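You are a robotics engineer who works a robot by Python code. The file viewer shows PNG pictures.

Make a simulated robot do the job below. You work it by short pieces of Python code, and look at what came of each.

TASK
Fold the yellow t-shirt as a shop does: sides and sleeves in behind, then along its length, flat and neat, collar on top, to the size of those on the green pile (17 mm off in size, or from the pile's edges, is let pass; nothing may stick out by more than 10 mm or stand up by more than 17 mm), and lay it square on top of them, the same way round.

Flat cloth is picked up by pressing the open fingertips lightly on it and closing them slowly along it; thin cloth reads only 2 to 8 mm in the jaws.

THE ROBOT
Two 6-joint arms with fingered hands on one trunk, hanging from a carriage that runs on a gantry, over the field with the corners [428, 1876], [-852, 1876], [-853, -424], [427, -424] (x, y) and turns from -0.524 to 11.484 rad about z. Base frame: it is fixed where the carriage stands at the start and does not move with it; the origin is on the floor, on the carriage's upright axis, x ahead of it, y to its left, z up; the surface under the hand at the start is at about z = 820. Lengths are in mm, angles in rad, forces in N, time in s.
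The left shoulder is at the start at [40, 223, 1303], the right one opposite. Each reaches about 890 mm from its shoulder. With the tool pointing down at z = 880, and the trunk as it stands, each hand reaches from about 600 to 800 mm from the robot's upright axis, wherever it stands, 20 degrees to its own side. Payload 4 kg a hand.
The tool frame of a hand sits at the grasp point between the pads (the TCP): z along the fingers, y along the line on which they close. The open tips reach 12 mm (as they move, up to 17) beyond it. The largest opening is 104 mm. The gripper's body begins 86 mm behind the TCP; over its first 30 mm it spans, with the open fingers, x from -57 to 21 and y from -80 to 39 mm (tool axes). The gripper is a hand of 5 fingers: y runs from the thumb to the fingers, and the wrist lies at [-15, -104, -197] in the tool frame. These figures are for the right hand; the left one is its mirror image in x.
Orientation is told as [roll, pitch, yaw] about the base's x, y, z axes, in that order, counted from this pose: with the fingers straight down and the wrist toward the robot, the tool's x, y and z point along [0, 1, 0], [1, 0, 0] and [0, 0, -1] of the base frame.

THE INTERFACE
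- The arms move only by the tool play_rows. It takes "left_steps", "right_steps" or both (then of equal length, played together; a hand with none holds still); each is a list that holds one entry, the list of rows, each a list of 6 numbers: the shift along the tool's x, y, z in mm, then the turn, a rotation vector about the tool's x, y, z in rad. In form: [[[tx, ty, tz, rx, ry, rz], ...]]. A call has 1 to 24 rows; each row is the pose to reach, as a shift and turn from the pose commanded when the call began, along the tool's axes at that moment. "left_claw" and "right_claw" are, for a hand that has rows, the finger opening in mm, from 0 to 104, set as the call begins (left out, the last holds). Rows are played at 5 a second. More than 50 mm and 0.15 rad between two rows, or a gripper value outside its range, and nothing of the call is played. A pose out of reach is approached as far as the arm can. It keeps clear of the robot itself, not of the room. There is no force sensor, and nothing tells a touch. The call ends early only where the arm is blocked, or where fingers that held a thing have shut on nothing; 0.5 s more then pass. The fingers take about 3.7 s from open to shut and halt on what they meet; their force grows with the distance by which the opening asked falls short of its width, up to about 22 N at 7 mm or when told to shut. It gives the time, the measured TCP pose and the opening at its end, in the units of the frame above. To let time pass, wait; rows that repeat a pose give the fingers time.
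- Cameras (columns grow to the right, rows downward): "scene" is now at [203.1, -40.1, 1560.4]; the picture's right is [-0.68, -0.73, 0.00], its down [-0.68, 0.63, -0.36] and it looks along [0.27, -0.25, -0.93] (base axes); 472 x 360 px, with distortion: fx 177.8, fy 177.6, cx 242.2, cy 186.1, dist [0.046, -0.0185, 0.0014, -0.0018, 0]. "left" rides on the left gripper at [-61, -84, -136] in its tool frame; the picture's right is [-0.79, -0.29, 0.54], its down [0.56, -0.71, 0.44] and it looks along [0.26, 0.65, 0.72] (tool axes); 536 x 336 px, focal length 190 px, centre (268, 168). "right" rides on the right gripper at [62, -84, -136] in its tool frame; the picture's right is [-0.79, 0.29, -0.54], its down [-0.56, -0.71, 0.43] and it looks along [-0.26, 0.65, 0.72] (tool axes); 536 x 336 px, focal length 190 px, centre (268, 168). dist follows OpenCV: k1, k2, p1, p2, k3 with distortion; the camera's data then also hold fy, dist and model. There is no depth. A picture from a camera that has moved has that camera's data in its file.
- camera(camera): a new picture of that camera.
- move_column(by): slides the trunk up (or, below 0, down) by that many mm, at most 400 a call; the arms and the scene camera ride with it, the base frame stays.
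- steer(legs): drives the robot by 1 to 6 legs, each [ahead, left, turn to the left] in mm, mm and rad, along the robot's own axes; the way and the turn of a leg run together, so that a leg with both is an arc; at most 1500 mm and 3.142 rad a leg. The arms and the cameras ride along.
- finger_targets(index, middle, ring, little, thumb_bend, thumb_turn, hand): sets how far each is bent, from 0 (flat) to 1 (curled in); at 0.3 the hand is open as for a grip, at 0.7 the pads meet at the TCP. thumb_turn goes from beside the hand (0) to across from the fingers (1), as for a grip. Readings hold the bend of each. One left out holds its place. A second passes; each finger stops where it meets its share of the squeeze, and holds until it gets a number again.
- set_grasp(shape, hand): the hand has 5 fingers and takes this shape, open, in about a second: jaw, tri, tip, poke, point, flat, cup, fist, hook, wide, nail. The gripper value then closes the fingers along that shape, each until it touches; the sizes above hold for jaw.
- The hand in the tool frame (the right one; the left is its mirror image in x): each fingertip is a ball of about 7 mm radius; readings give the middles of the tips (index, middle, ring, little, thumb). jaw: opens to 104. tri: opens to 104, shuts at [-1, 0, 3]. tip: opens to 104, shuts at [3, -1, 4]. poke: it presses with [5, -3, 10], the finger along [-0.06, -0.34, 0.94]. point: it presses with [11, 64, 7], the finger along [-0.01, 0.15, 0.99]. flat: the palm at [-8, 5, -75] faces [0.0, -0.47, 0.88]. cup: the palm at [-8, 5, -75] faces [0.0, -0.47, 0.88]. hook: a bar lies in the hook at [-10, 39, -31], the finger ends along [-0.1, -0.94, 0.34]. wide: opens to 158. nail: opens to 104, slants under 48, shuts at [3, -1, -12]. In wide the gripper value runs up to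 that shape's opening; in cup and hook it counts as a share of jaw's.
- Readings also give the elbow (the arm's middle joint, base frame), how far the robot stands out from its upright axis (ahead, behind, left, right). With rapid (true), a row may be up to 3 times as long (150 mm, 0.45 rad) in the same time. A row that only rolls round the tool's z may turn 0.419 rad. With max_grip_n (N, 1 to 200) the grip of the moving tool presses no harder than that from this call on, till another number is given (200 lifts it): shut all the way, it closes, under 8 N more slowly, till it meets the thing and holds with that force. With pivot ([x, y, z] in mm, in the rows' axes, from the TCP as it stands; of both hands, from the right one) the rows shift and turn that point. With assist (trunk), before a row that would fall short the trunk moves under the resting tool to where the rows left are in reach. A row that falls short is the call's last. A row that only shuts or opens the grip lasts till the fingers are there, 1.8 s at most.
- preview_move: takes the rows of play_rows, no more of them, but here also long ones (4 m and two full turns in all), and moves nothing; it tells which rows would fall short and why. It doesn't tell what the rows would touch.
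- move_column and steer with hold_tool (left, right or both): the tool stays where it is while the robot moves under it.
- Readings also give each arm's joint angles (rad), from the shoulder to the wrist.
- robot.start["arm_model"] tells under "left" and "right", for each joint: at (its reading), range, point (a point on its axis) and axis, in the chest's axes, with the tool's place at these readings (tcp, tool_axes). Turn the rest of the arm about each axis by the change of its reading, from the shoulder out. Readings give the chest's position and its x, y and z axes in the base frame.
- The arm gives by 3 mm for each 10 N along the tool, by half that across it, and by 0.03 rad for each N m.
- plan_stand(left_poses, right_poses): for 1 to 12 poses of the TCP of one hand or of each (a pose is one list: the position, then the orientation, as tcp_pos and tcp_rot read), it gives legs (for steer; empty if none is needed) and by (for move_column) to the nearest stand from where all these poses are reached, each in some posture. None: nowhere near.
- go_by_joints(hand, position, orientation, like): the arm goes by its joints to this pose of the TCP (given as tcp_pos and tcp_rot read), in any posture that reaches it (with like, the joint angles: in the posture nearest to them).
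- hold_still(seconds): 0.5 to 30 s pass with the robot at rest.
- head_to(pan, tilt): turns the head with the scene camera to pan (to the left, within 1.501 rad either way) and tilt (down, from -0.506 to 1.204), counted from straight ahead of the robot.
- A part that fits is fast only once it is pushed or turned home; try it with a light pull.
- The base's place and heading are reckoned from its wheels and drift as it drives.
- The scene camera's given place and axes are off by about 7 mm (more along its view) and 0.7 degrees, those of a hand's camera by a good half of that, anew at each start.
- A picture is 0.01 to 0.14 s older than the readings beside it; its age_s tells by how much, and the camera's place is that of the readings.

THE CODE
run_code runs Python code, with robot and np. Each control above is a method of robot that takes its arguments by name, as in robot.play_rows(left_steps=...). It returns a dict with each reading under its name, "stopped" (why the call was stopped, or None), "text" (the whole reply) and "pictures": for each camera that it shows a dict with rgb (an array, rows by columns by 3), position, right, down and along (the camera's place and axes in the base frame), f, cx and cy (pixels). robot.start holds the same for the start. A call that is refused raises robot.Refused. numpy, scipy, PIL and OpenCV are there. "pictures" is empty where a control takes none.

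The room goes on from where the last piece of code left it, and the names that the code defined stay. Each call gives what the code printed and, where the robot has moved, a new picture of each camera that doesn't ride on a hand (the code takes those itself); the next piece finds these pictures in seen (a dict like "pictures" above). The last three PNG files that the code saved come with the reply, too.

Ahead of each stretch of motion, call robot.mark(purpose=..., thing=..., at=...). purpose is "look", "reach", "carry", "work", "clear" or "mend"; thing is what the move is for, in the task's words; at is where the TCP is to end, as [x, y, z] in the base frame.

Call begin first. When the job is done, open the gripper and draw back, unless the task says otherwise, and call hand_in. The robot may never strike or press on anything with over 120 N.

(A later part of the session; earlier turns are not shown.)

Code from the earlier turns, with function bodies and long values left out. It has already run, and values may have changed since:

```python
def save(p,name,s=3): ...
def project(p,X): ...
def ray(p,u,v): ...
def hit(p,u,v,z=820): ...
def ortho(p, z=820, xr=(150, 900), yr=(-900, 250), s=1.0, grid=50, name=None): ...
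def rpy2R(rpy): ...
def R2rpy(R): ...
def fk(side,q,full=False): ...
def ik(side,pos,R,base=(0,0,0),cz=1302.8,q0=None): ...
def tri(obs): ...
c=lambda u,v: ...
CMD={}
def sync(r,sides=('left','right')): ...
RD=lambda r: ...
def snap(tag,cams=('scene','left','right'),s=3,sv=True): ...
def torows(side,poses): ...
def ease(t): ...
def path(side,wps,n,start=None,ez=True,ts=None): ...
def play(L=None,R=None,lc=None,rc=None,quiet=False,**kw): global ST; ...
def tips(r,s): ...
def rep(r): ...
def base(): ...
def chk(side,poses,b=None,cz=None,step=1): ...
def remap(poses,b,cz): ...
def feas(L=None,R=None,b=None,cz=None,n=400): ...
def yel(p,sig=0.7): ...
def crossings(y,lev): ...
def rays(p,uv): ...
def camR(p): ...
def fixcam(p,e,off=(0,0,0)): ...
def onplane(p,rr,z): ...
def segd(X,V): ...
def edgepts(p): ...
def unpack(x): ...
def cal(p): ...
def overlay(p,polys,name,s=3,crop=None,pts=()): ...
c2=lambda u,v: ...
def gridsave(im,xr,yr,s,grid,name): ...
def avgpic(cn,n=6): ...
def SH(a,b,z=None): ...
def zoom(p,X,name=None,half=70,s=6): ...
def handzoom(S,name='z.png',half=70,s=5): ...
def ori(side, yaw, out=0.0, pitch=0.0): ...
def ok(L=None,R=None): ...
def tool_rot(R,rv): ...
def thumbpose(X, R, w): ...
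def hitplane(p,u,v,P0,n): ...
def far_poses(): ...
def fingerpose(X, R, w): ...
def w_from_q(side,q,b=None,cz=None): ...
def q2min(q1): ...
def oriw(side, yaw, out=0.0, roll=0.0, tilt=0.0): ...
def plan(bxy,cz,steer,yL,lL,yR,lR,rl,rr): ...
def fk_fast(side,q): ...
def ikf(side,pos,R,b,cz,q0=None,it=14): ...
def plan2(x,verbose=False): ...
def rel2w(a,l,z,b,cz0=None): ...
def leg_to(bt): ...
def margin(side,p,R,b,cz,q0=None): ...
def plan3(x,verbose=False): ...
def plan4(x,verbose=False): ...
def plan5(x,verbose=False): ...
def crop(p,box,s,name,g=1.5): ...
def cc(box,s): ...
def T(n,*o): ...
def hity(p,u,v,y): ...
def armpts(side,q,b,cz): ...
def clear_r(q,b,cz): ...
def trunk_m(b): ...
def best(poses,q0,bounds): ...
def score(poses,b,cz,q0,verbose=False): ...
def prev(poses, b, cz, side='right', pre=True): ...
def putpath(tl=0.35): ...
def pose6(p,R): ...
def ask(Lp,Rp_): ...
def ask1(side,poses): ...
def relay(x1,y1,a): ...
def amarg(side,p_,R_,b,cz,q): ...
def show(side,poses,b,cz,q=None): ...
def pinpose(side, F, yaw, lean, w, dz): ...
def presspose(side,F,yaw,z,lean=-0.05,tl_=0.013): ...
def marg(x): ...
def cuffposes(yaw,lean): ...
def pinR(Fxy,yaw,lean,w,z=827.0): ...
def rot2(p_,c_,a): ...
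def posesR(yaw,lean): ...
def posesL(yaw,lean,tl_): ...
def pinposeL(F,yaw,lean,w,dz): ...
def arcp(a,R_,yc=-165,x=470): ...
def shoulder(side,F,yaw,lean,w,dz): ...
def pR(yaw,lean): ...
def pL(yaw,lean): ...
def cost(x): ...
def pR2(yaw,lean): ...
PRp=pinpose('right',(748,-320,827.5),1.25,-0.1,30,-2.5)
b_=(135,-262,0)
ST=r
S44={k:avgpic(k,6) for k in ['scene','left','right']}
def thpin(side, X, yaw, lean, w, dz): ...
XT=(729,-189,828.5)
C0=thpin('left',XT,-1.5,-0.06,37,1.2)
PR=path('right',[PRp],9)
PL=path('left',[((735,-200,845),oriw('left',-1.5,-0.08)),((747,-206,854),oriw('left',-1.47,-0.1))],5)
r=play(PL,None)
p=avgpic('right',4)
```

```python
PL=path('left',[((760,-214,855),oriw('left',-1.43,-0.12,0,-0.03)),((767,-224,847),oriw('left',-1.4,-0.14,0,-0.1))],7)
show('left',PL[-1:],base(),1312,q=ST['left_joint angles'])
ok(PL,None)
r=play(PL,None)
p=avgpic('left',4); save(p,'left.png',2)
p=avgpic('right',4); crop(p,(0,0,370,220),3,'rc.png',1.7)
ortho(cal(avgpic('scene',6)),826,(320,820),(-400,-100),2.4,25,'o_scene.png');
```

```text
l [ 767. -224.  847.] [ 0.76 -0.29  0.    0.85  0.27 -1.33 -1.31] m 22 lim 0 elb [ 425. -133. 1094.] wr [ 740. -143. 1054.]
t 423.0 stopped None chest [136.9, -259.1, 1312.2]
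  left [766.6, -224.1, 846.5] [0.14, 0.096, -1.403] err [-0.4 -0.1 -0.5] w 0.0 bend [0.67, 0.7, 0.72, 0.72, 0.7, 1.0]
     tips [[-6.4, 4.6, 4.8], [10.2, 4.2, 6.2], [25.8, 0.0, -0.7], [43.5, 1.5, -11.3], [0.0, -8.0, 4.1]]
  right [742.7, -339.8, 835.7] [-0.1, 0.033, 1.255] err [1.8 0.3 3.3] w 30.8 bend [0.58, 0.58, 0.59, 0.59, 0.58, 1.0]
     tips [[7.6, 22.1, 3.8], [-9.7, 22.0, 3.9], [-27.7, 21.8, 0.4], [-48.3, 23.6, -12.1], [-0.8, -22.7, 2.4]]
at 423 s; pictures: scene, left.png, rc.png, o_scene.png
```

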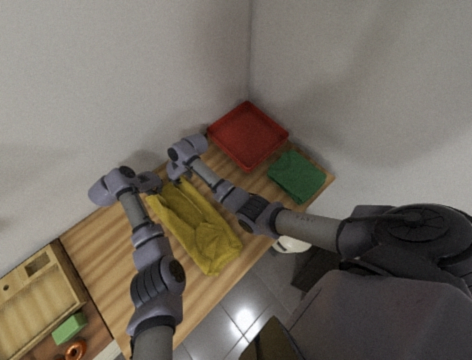

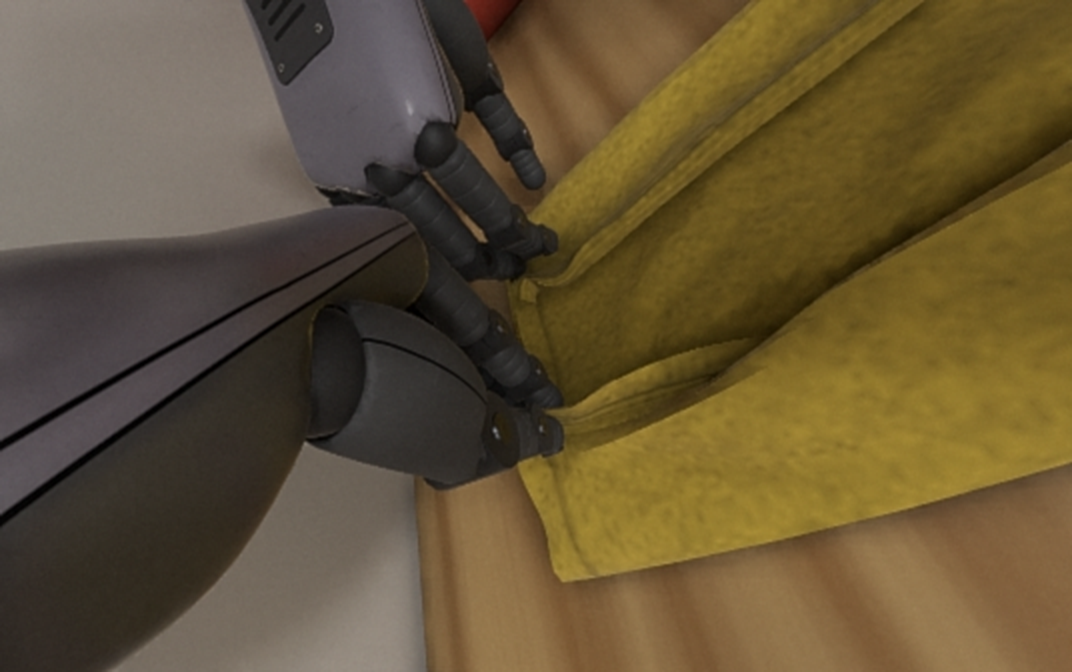

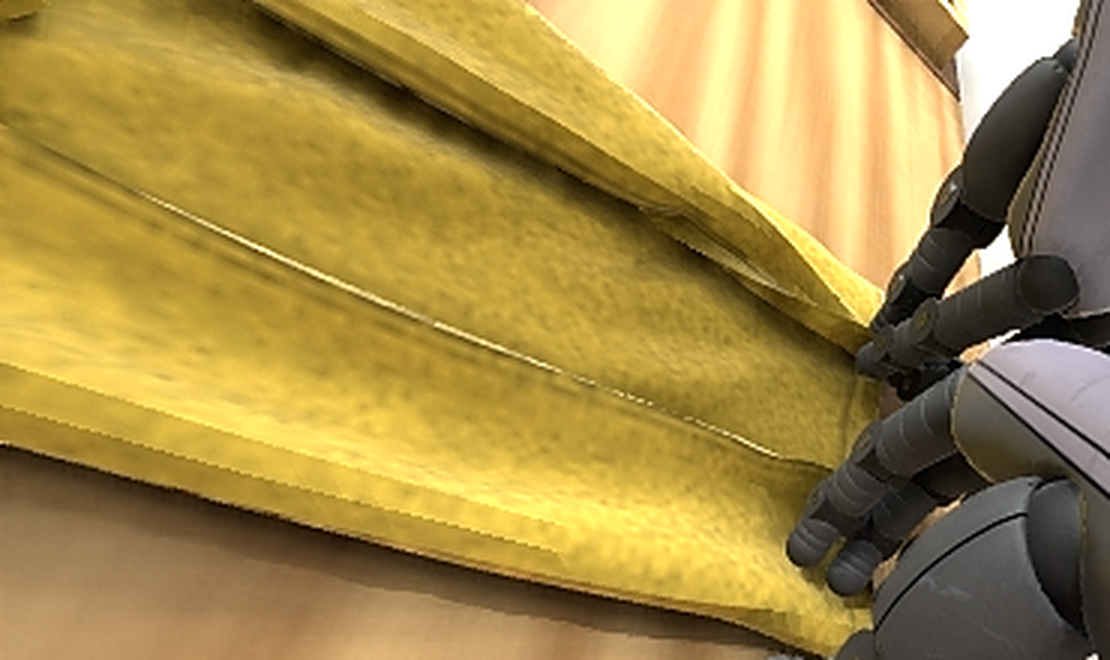

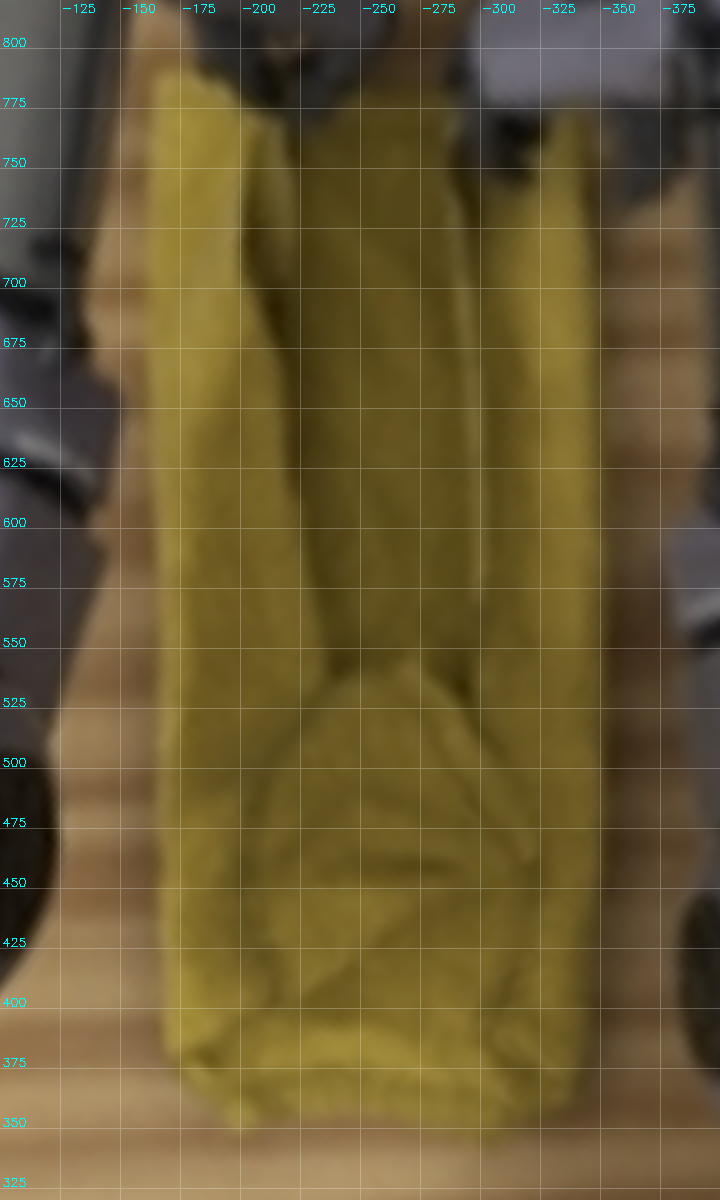

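```python
PL=path('left',[((769,-238,843),oriw('left',-1.4,-0.14,0,-0.06))],5)
show('left',PL[-1:],base(),1312,q=ST['left_joint angles'])
ok(PL,None)
r=play(PL,None)
p=avgpic('left',4); save(p,'left.png',2)
p=avgpic('right',4); crop(p,(0,0,370,220),3,'rc.png',1.7)
ortho(cal(avgpic('scene',6)),826,(320,820),(-400,-100),2.4,25,'o_scene.png');
```

```text
l [ 769. -238.  843.] [ 0.77 -0.29  0.    0.81  0.31 -1.29 -1.32] m 21 lim 0 elb [ 427. -135. 1097.] wr [ 741. -149. 1046.]
t 424.4 stopped None chest [136.9, -259.1, 1312.2]
  left [768.0, -238.1, 842.0] [0.143, 0.063, -1.405] err [-1.  -0.1 -1. ] w 0.0 bend [0.67, 0.7, 0.72, 0.72, 0.7, 1.0]
     tips [[-6.4, 4.6, 4.8], [10.2, 4.2, 6.2], [25.8, 0.0, -0.7], [43.5, 1.5, -11.3], [0.0, -8.0, 4.1]]
  right [742.7, -339.7, 835.9] [-0.1, 0.033, 1.255] err [1.8 0.4 3.5] w 30.0 bend [0.58, 0.59, 0.59, 0.59, 0.58, 1.0]
     tips [[7.7, 22.5, 4.7], [-9.7, 22.0, 3.9], [-27.7, 21.8, 0.4], [-48.3, 23.6, -12.1], [-0.8, -22.7, 2.4]]
at 424 s; pictures: scene, left.png, rc.png, o_scene.png
```

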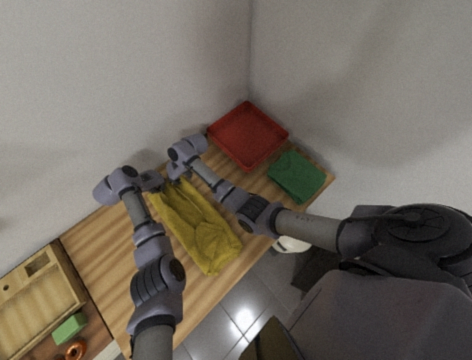

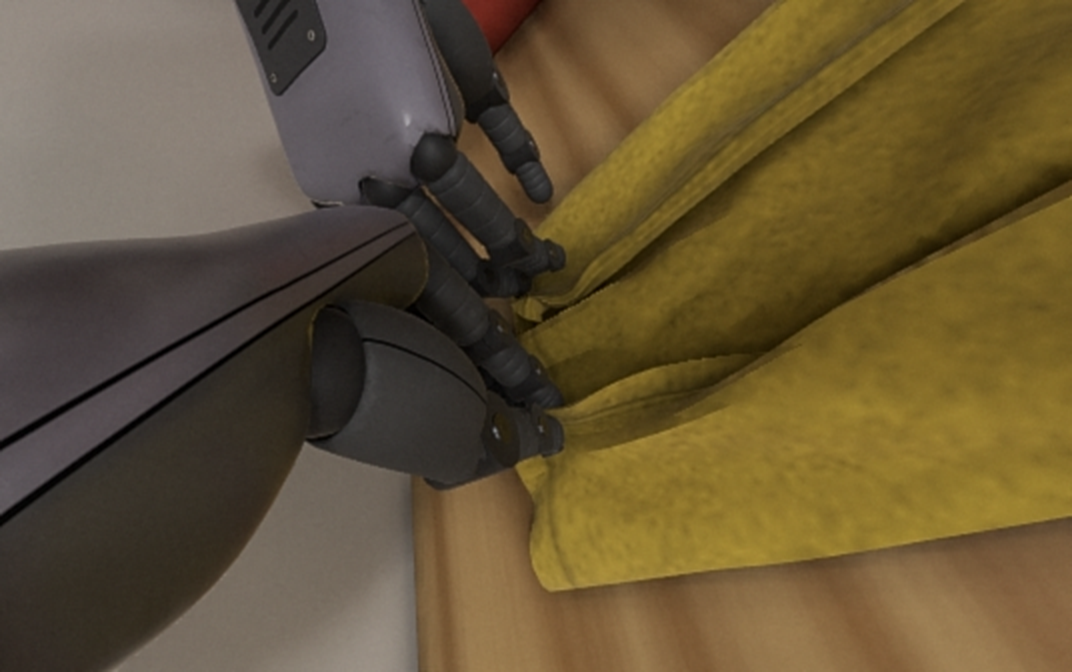

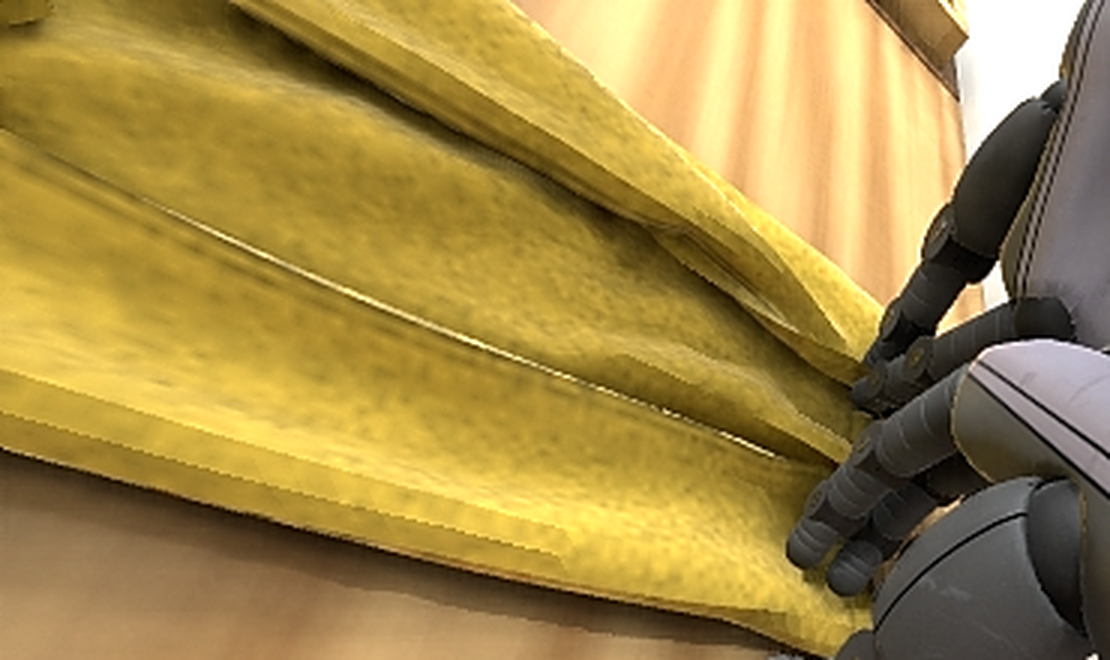

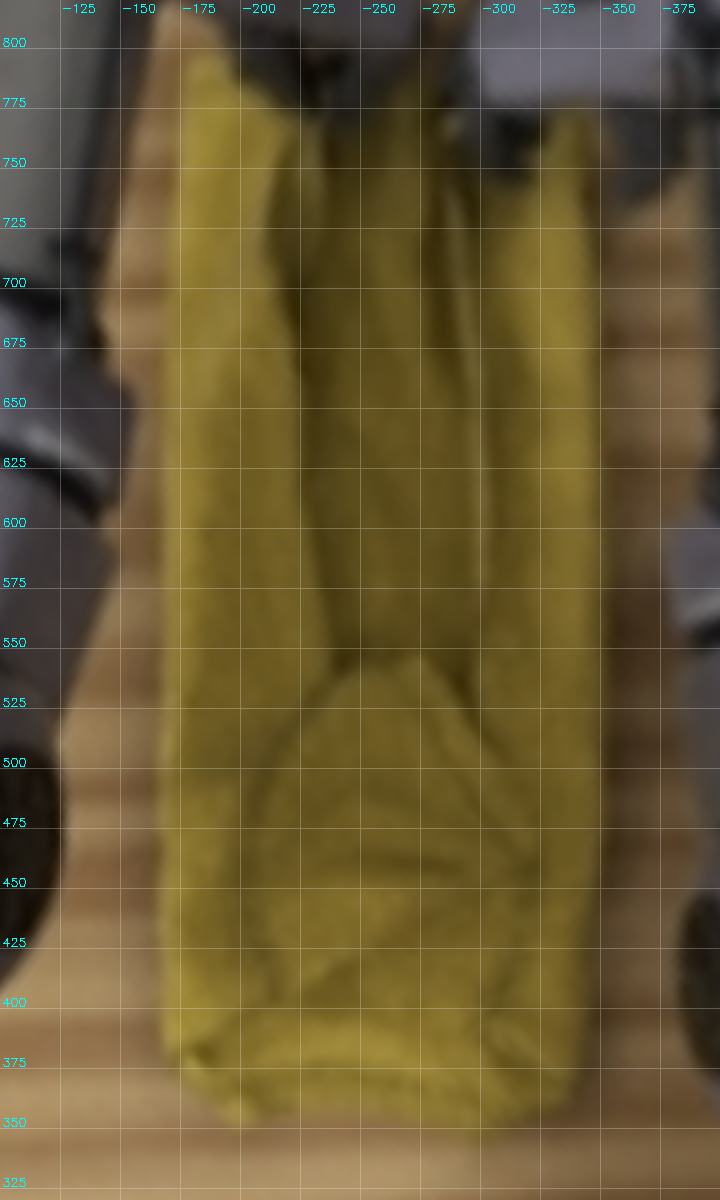

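```python
PL=path('left',[((765,-212,866),oriw('left',-1.4,-0.14,0,0.0)),((758,-180,880),oriw('left',-1.38,-0.13,0,0.08)),((752,-155,878),oriw('left',-1.35,-0.12,0,0.12))],9)
ok(PL,None)
r=play(PL,None)
p=avgpic('left',4); save(p,'left.png',2)
p=avgpic('right',4); crop(p,(0,0,370,220),3,'rc.png',1.7)
ortho(cal(avgpic('scene',6)),826,(320,820),(-400,-100),2.4,25,'o_scene.png');
```

```text
t 426.9 stopped None chest [136.9, -259.1, 1312.2]
  left [750.9, -154.5, 877.7] [0.12, -0.119, -1.349] err [-1.1  0.5 -0.3] w 0.0 bend [0.67, 0.7, 0.72, 0.72, 0.7, 1.0]
     tips [[-6.4, 4.6, 4.8], [10.2, 4.2, 6.2], [25.8, 0.0, -0.7], [43.5, 1.5, -11.3], [0.0, -8.0, 4.1]]
  right [742.7, -339.7, 835.9] [-0.1, 0.033, 1.255] err [1.8 0.4 3.5] w 30.4 bend [0.58, 0.58, 0.59, 0.59, 0.58, 1.0]
     tips [[7.7, 22.5, 4.7], [-9.7, 22.0, 3.9], [-27.7, 21.8, 0.4], [-48.3, 23.6, -12.1], [-0.8, -22.7, 2.4]]
at 427 s; pictures: scene, left.png, rc.png, o_scene.png
```

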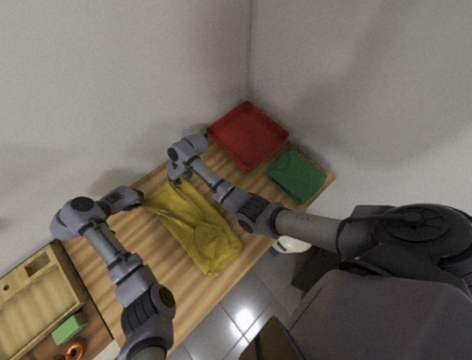

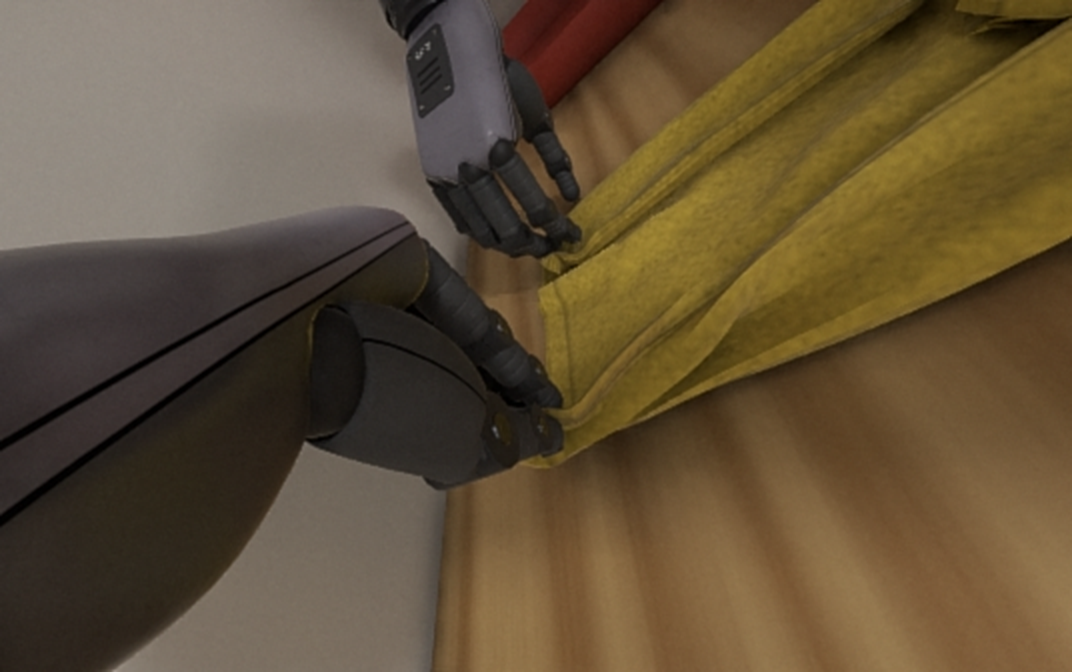

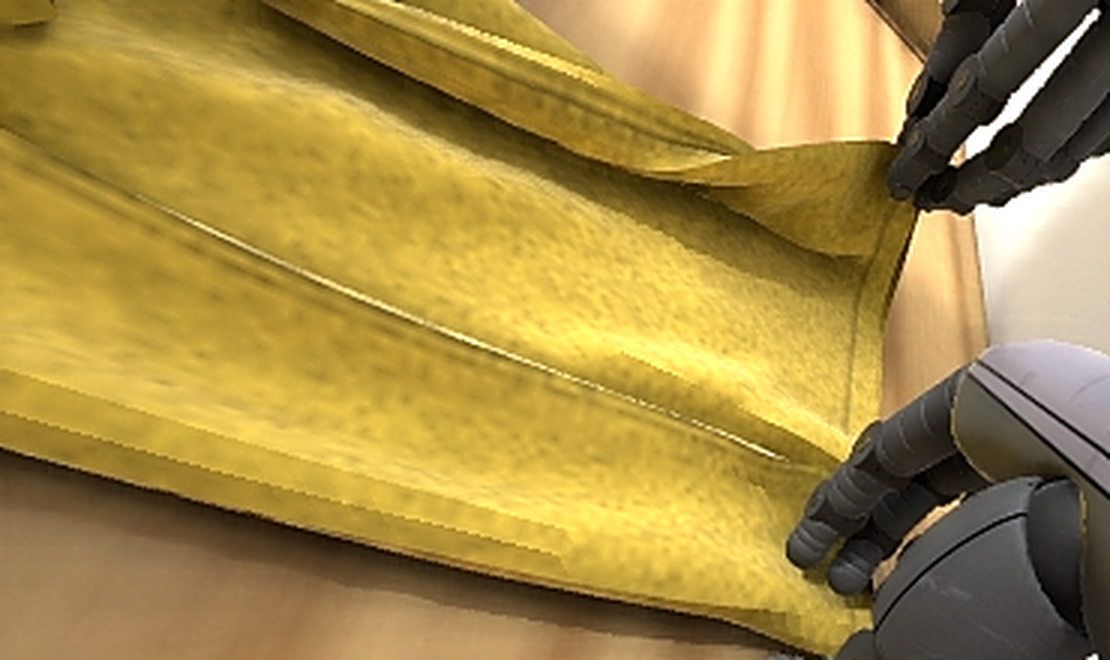

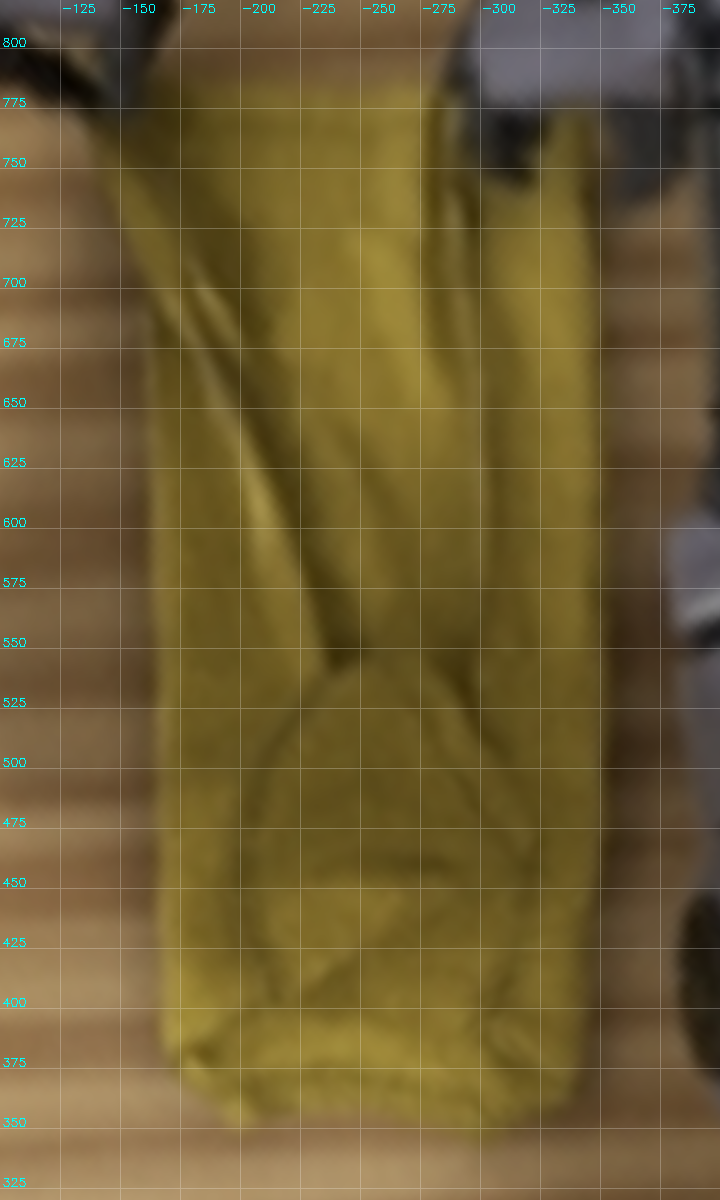

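```python
PL=path('left',[((746,-131,871),oriw('left',-1.35,-0.12,0,0.18))],5)
ok(PL,None)
r=play(PL,None,quiet=True)
p=avgpic('right',4); crop(p,(0,0,370,220),3,'rc0.png',1.7)
ortho(cal(avgpic('scene',6)),826,(320,820),(-400,-100),2.4,25,'o_scene.png');
p=avgpic('left',4); save(p,'left.png',2)
```

```text
at 428 s; pictures: scene, rc0.png, o_scene.png, left.png
```

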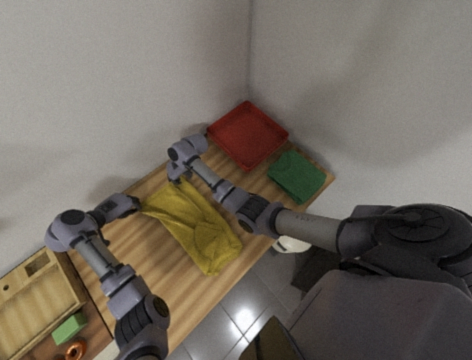

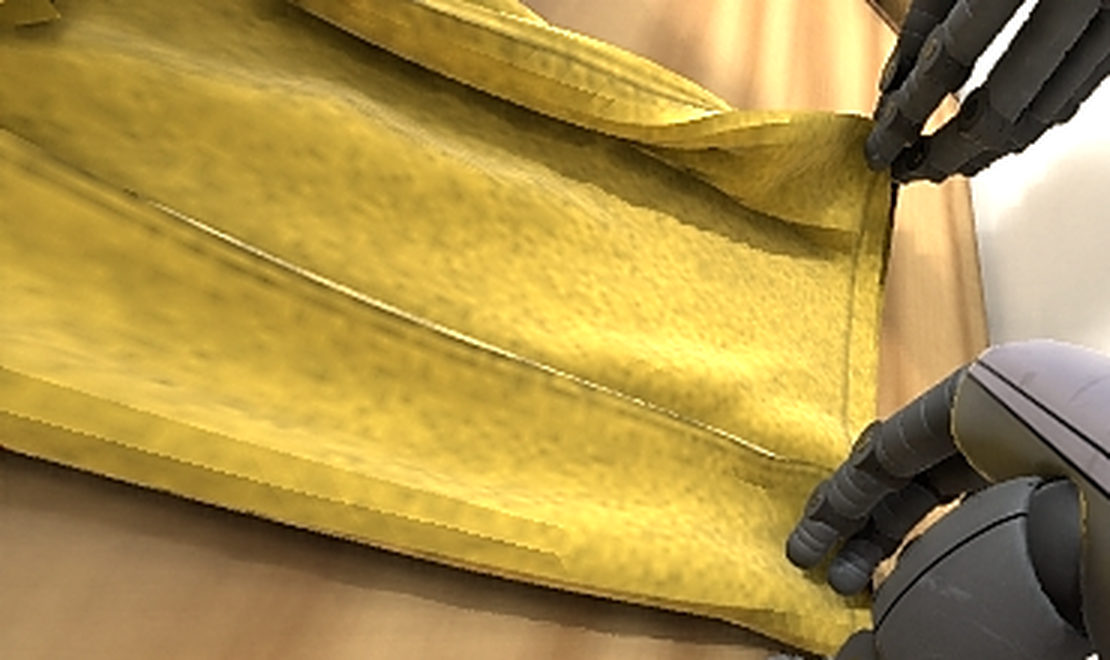

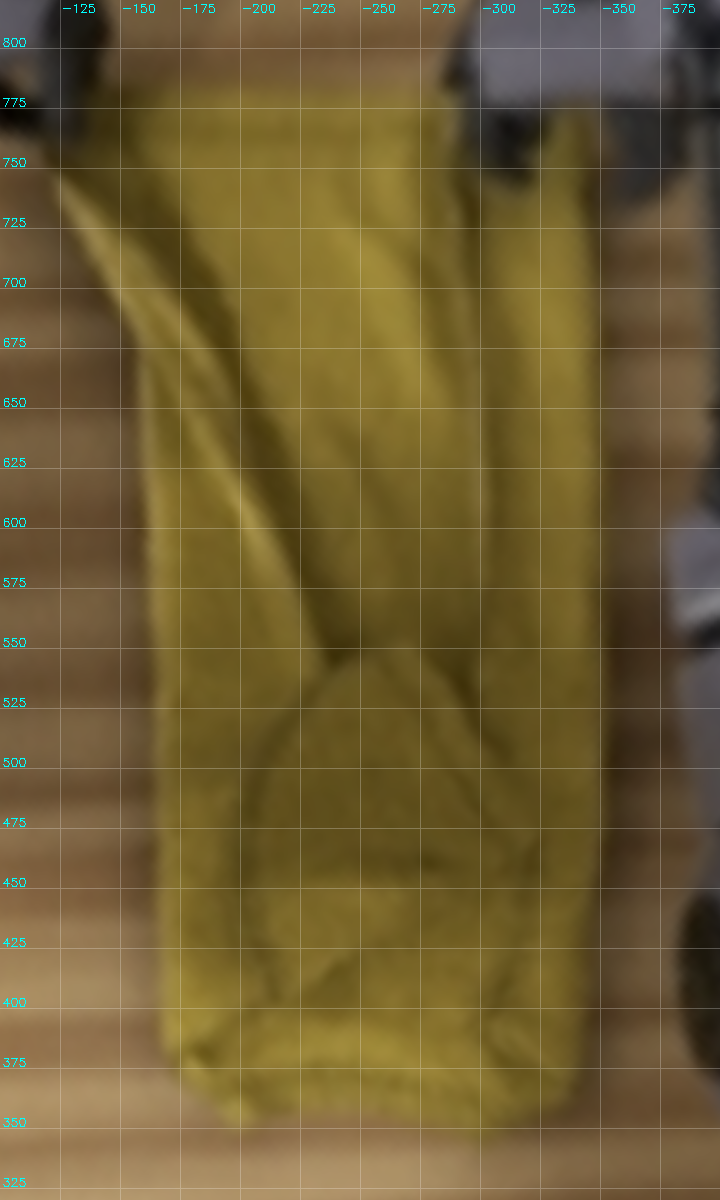

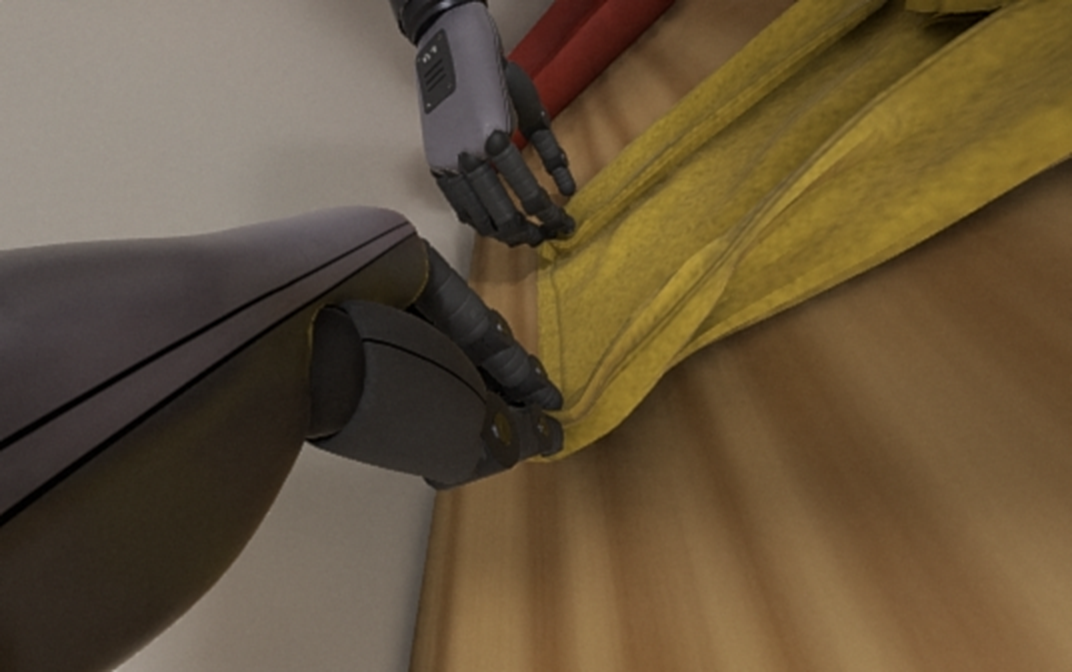

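```python
PL=path('left',[((754,-163,886),oriw('left',-1.37,-0.13,0,0.08)),((761,-198,875),oriw('left',-1.4,-0.14,0,-0.05)),((764,-216,857),oriw('left',-1.4,-0.14,0,-0.12)),((765,-221,841),oriw('left',-1.4,-0.14,0,-0.14))],11)
ok(PL,None)
robot.mark(purpose='work',thing='yellow t-shirt, left side flap',at=[765,-221,841])
r=play(PL,None)
p=avgpic('right',4); crop(p,(0,0,370,220),3,'rc0.png',1.7)
ortho(cal(avgpic('scene',6)),826,(320,820),(-400,-100),2.4,25,'o_scene.png');
p=avgpic('left',4); save(p,'left.png',2)
```

```text
t 431.1 stopped None chest [136.9, -259.1, 1312.2]
  left [764.0, -221.2, 840.0] [0.141, 0.145, -1.403] err [-1.  -0.2 -1. ] w 0.0 bend [0.67, 0.7, 0.72, 0.72, 0.7, 1.0]
     tips [[-6.4, 4.6, 4.8], [10.2, 4.2, 6.2], [25.8, 0.0, -0.7], [43.5, 1.5, -11.3], [0.0, -8.0, 4.1]]
  right [742.7, -339.5, 836.0] [-0.1, 0.033, 1.255] err [1.8 0.6 3.6] w 29.6 bend [0.58, 0.58, 0.59, 0.59, 0.58, 1.0]
     tips [[7.7, 22.5, 4.7], [-9.7, 22.0, 3.9], [-27.7, 21.8, 0.4], [-48.3, 23.6, -12.1], [-0.8, -22.7, 2.4]]
at 431 s; pictures: scene, rc0.png, o_scene.png, left.png
```

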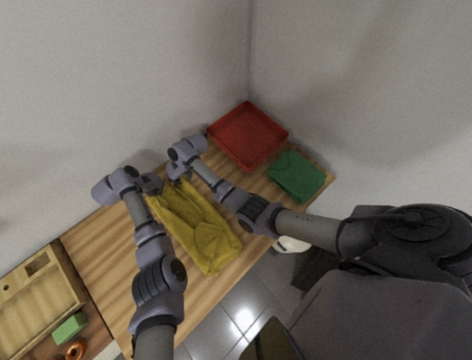

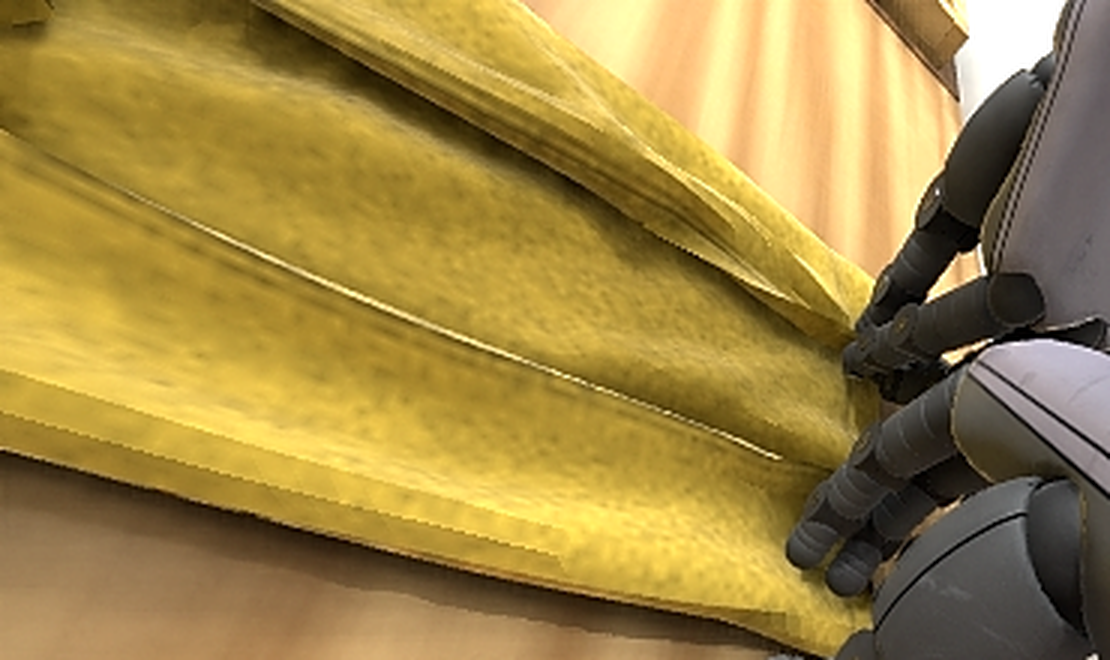

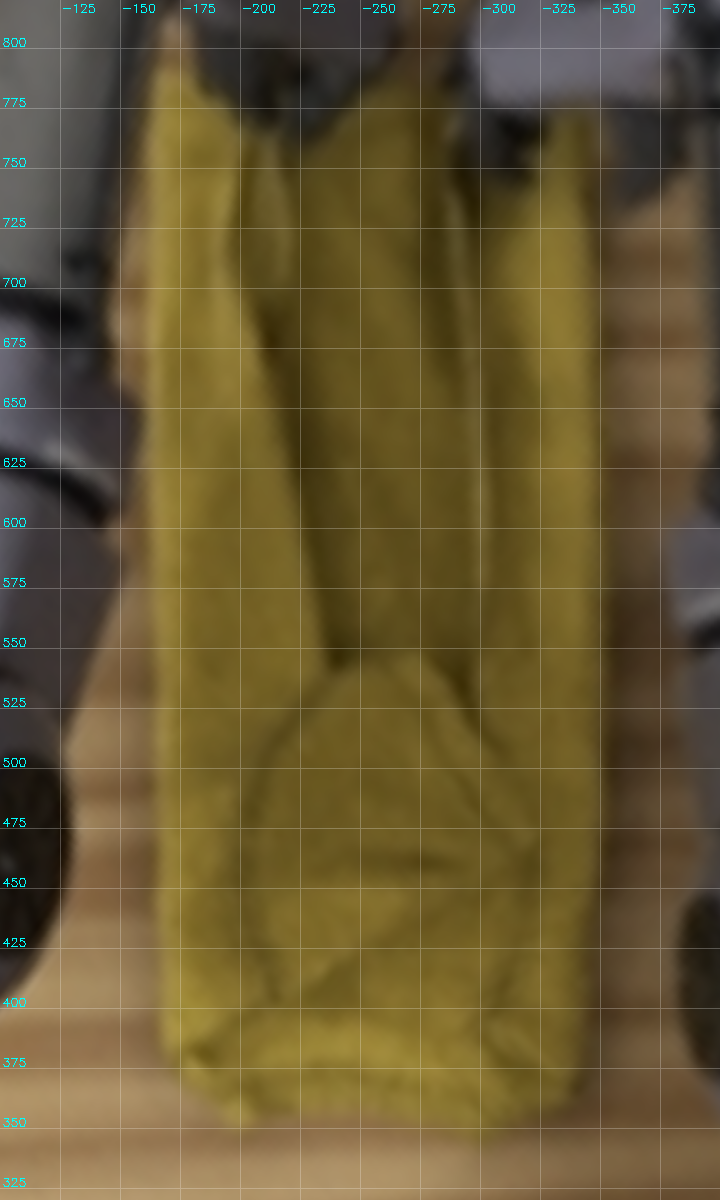

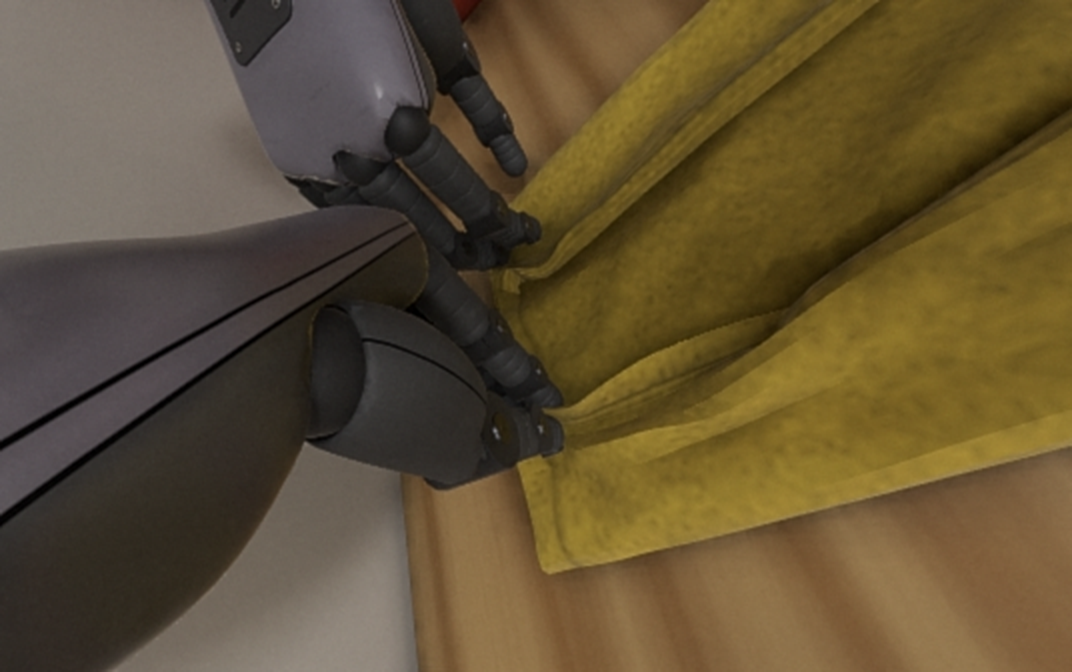

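```python
PL=[]
for k,(w,y,z,tl_) in enumerate([(4,-213,838,-0.12),(9,-214,838,-0.08),(14,-215,838,-0.04),(20,-216,838,0.0),(24,-217,839,0.03),(26,-217,844,0.05),(26,-214,853,0.06),(26,-205,862,0.06)]):
    PL.append(thumbpose([763,y,z],oriw('left',-1.4,-0.14,0,tl_),w))
ok(PL,None)
robot.mark(purpose='clear',thing='yellow t-shirt, left hem corner',at=PL[-1][0].tolist())
r=play(PL,None,lc=26,quiet=True)
prA=cal(avgpic('right',6)); plA=cal(avgpic('left',6))
crop(prA,(0,0,370,220),3,'rc0.png',1.7); save(plA,'left.png',2)
ortho(cal(avgpic('scene',6)),826,(320,820),(-400,-100),2.4,25,'o_scene.png');
```

```text
at 433 s; pictures: scene, rc0.png, left.png, o_scene.png
```

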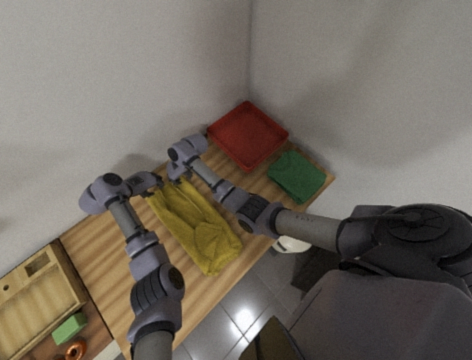

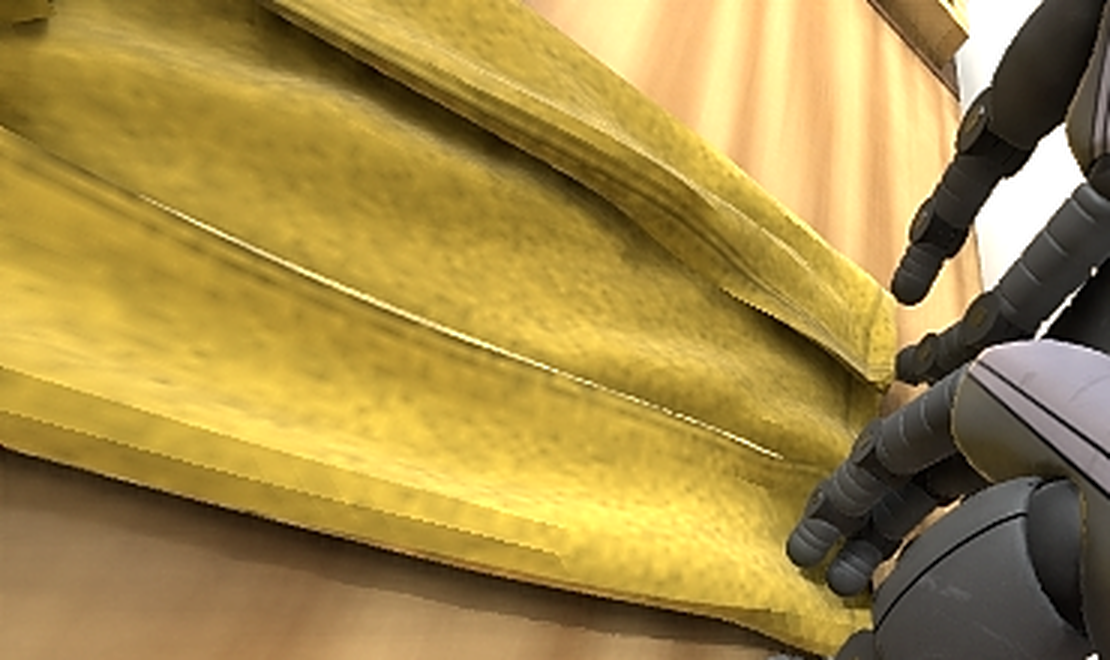

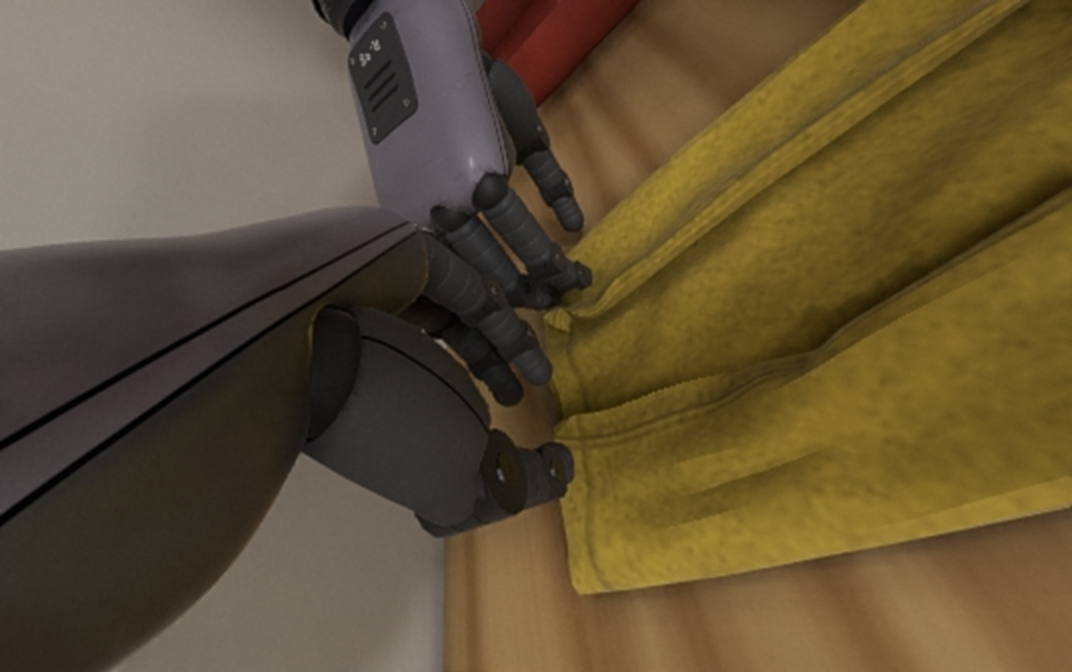

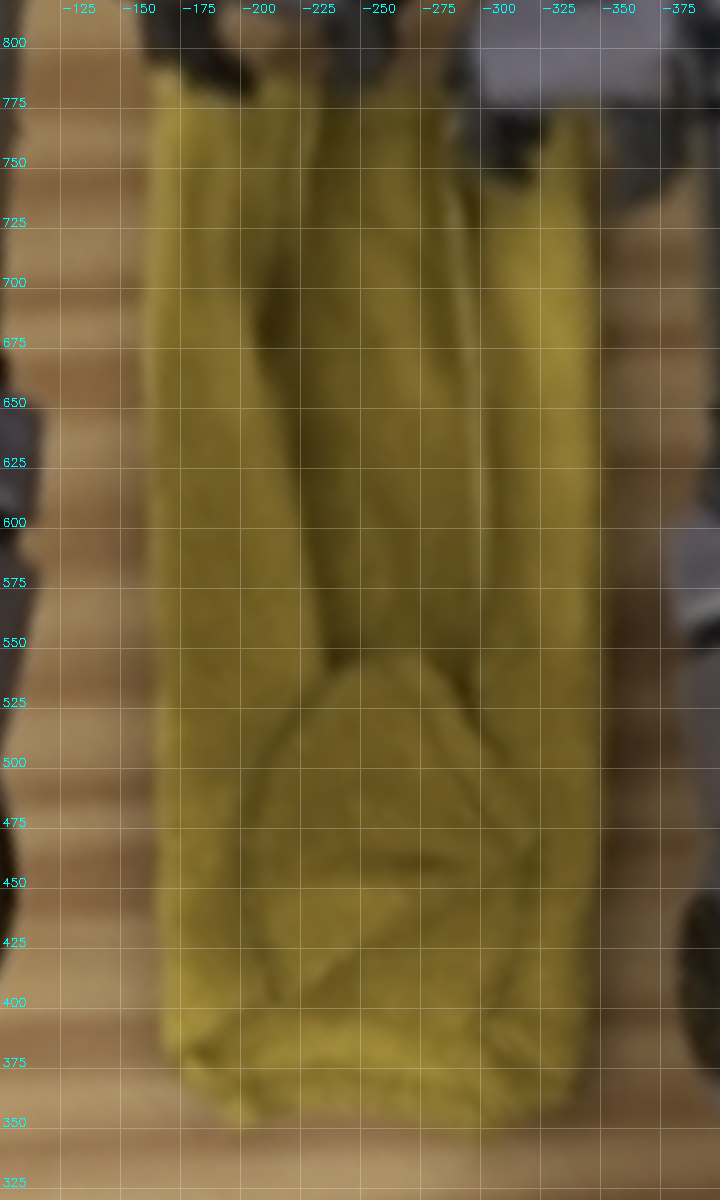

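```python
Rp_=oriw('left',-1.5,0.05,0,-0.12)
Fp=np.array([668,-207,830.5])
def fpL(X,R_,w): return (np.asarray(X,float)-R_@np.array([0,w/2+7.3,4.0]),R_)
PL=path('left',[fpL(Fp+[30,0,30],Rp_,26),fpL(Fp+[0,0,20],Rp_,26),fpL(Fp,Rp_,26)],9,ts=[0,0.45,0.7,1])
PL+=[PL[-1]]+path('left',[fpL(Fp+[0,0,20],Rp_,26),(np.array([705,-183,892.]),oriw('left',-1.3,0.0))],7,start=PL[-1],ts=[0,0.4,1])
pr0,Rr0=CMD['right']
PR=[(pr0,Rr0)]*10+path('right',[(pr0+[0,0,22],Rr0),(pr0+[-10,0,60],oriw('right',1.15,-0.05))],7,ts=[0,0.4,1])
show('left',[PL[8]],base(),1312,q=ST['left_joint angles'])
ok(PL,PR)
robot.mark(purpose='work',thing='yellow t-shirt, left side flap',at=PL[8][0].tolist())
r=play(PL,PR)
S45={k:avgpic(k,6) for k in ['scene','left','right']}
save(S45['right'],'right.png',2); save(S45['left'],'left.png',2)
ortho(cal(S45['scene']),826,(320,820),(-400,-100),2.4,25,'o_scene.png');
```

```text
l [ 667. -187.  837.] [ 0.53 -0.26  0.    1.24  0.3  -1.71 -1.3 ] m 0 lim 0 elb [ 368. -126. 1040.] wr [ 686. -106. 1044.]
Traceback (most recent call last):
  File "code224", line 10, in <module>
    ok(PL,PR)
    ~~^^^^^^^
  File "code20", line 8, in ok
    if 'every row is in reach' not in t: raise Exception(t)
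                                         ^^^^^^^^^^^^^^^^^^
Exception: left hand would fall short: row 13 (row 13: the arm would meet the robot's body; short by 3.0 mm and 0.0 rad; another posture of the arm reaches the last pose; with assist the robot looks for a place from which the rows are in reach)
at 433 s; pictures: scene
```

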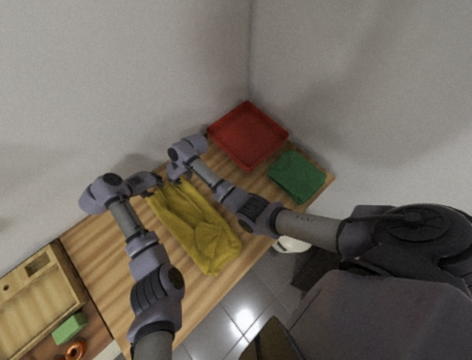

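```python
Rp_=oriw('left',-1.5,0.05,0,0.0)
PL=path('left',[fpL(Fp+[30,0,30],Rp_,26),fpL(Fp+[0,0,20],Rp_,26),fpL(Fp,Rp_,26)],9,ts=[0,0.45,0.7,1])
PL+=[PL[-1]]+path('left',[fpL(Fp+[0,0,20],Rp_,26),(np.array([715,-178,892.]),oriw('left',-1.3,0.0,0,0.03))],7,start=PL[-1],ts=[0,0.4,1])
show('left',[PL[8],PL[12],PL[-1]],base(),1312,q=ST['left_joint angles'])
ok(PL,PR)
robot.mark(purpose='work',thing='yellow t-shirt, left side flap',at=PL[8][0].tolist())
r=play(PL,PR)
S45={k:avgpic(k,6) for k in ['scene','left','right']}
save(S45['right'],'right.png',2); save(S45['left'],'left.png',2)
ortho(cal(S45['scene']),826,(320,820),(-400,-100),2.4,25,'o_scene.png');
```

```text
l [ 667. -187.  834.] [ 0.51 -0.2   0.    1.26  0.47 -1.7  -1.31] m 21 lim 0 elb [ 366. -105. 1033.] wr [ 684.  -81. 1031.]
l [ 667. -187.  855.] [ 0.51 -0.21  0.    1.33  0.47 -1.75 -1.28] m 18 lim 0 elb [ 366. -108. 1034.] wr [ 684.  -81. 1051.]
l [ 715. -178.  892.] [ 0.58 -0.18  0.    1.33  0.48 -1.65 -1.11] m 39 lim 0 elb [ 385.  -99. 1045.] wr [ 700.  -68. 1086.]
t 437.2 stopped None chest [136.6, -259.1, 1312.2]
  left [713.3, -177.7, 891.5] [-0.005, -0.026, -1.3] err [-1.7  0.3 -0.5] w 25.7 bend [0.6, 0.6, 0.6, 0.6, 0.6, 1.0]
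     tips [[-7.5, 20.2, 4.0], [9.6, 20.2, 3.9], [27.7, 20.1, 0.2], [47.7, 20.8, -12.0], [0.0, -21.7, 3.3]]
  right [730.4, -339.9, 891.8] [-0.051, -0.003, 1.148] err [-0.5  0.2 -0.6] w 30.8 bend [0.59, 0.59, 0.59, 0.59, 0.58, 1.0]
     tips [[7.0, 21.7, 3.7], [-9.7, 22.0, 3.9], [-27.7, 21.8, 0.4], [-48.3, 23.6, -12.1], [-0.8, -22.7, 2.4]]
at 437 s; pictures: scene, right.png, left.png, o_scene.png
```

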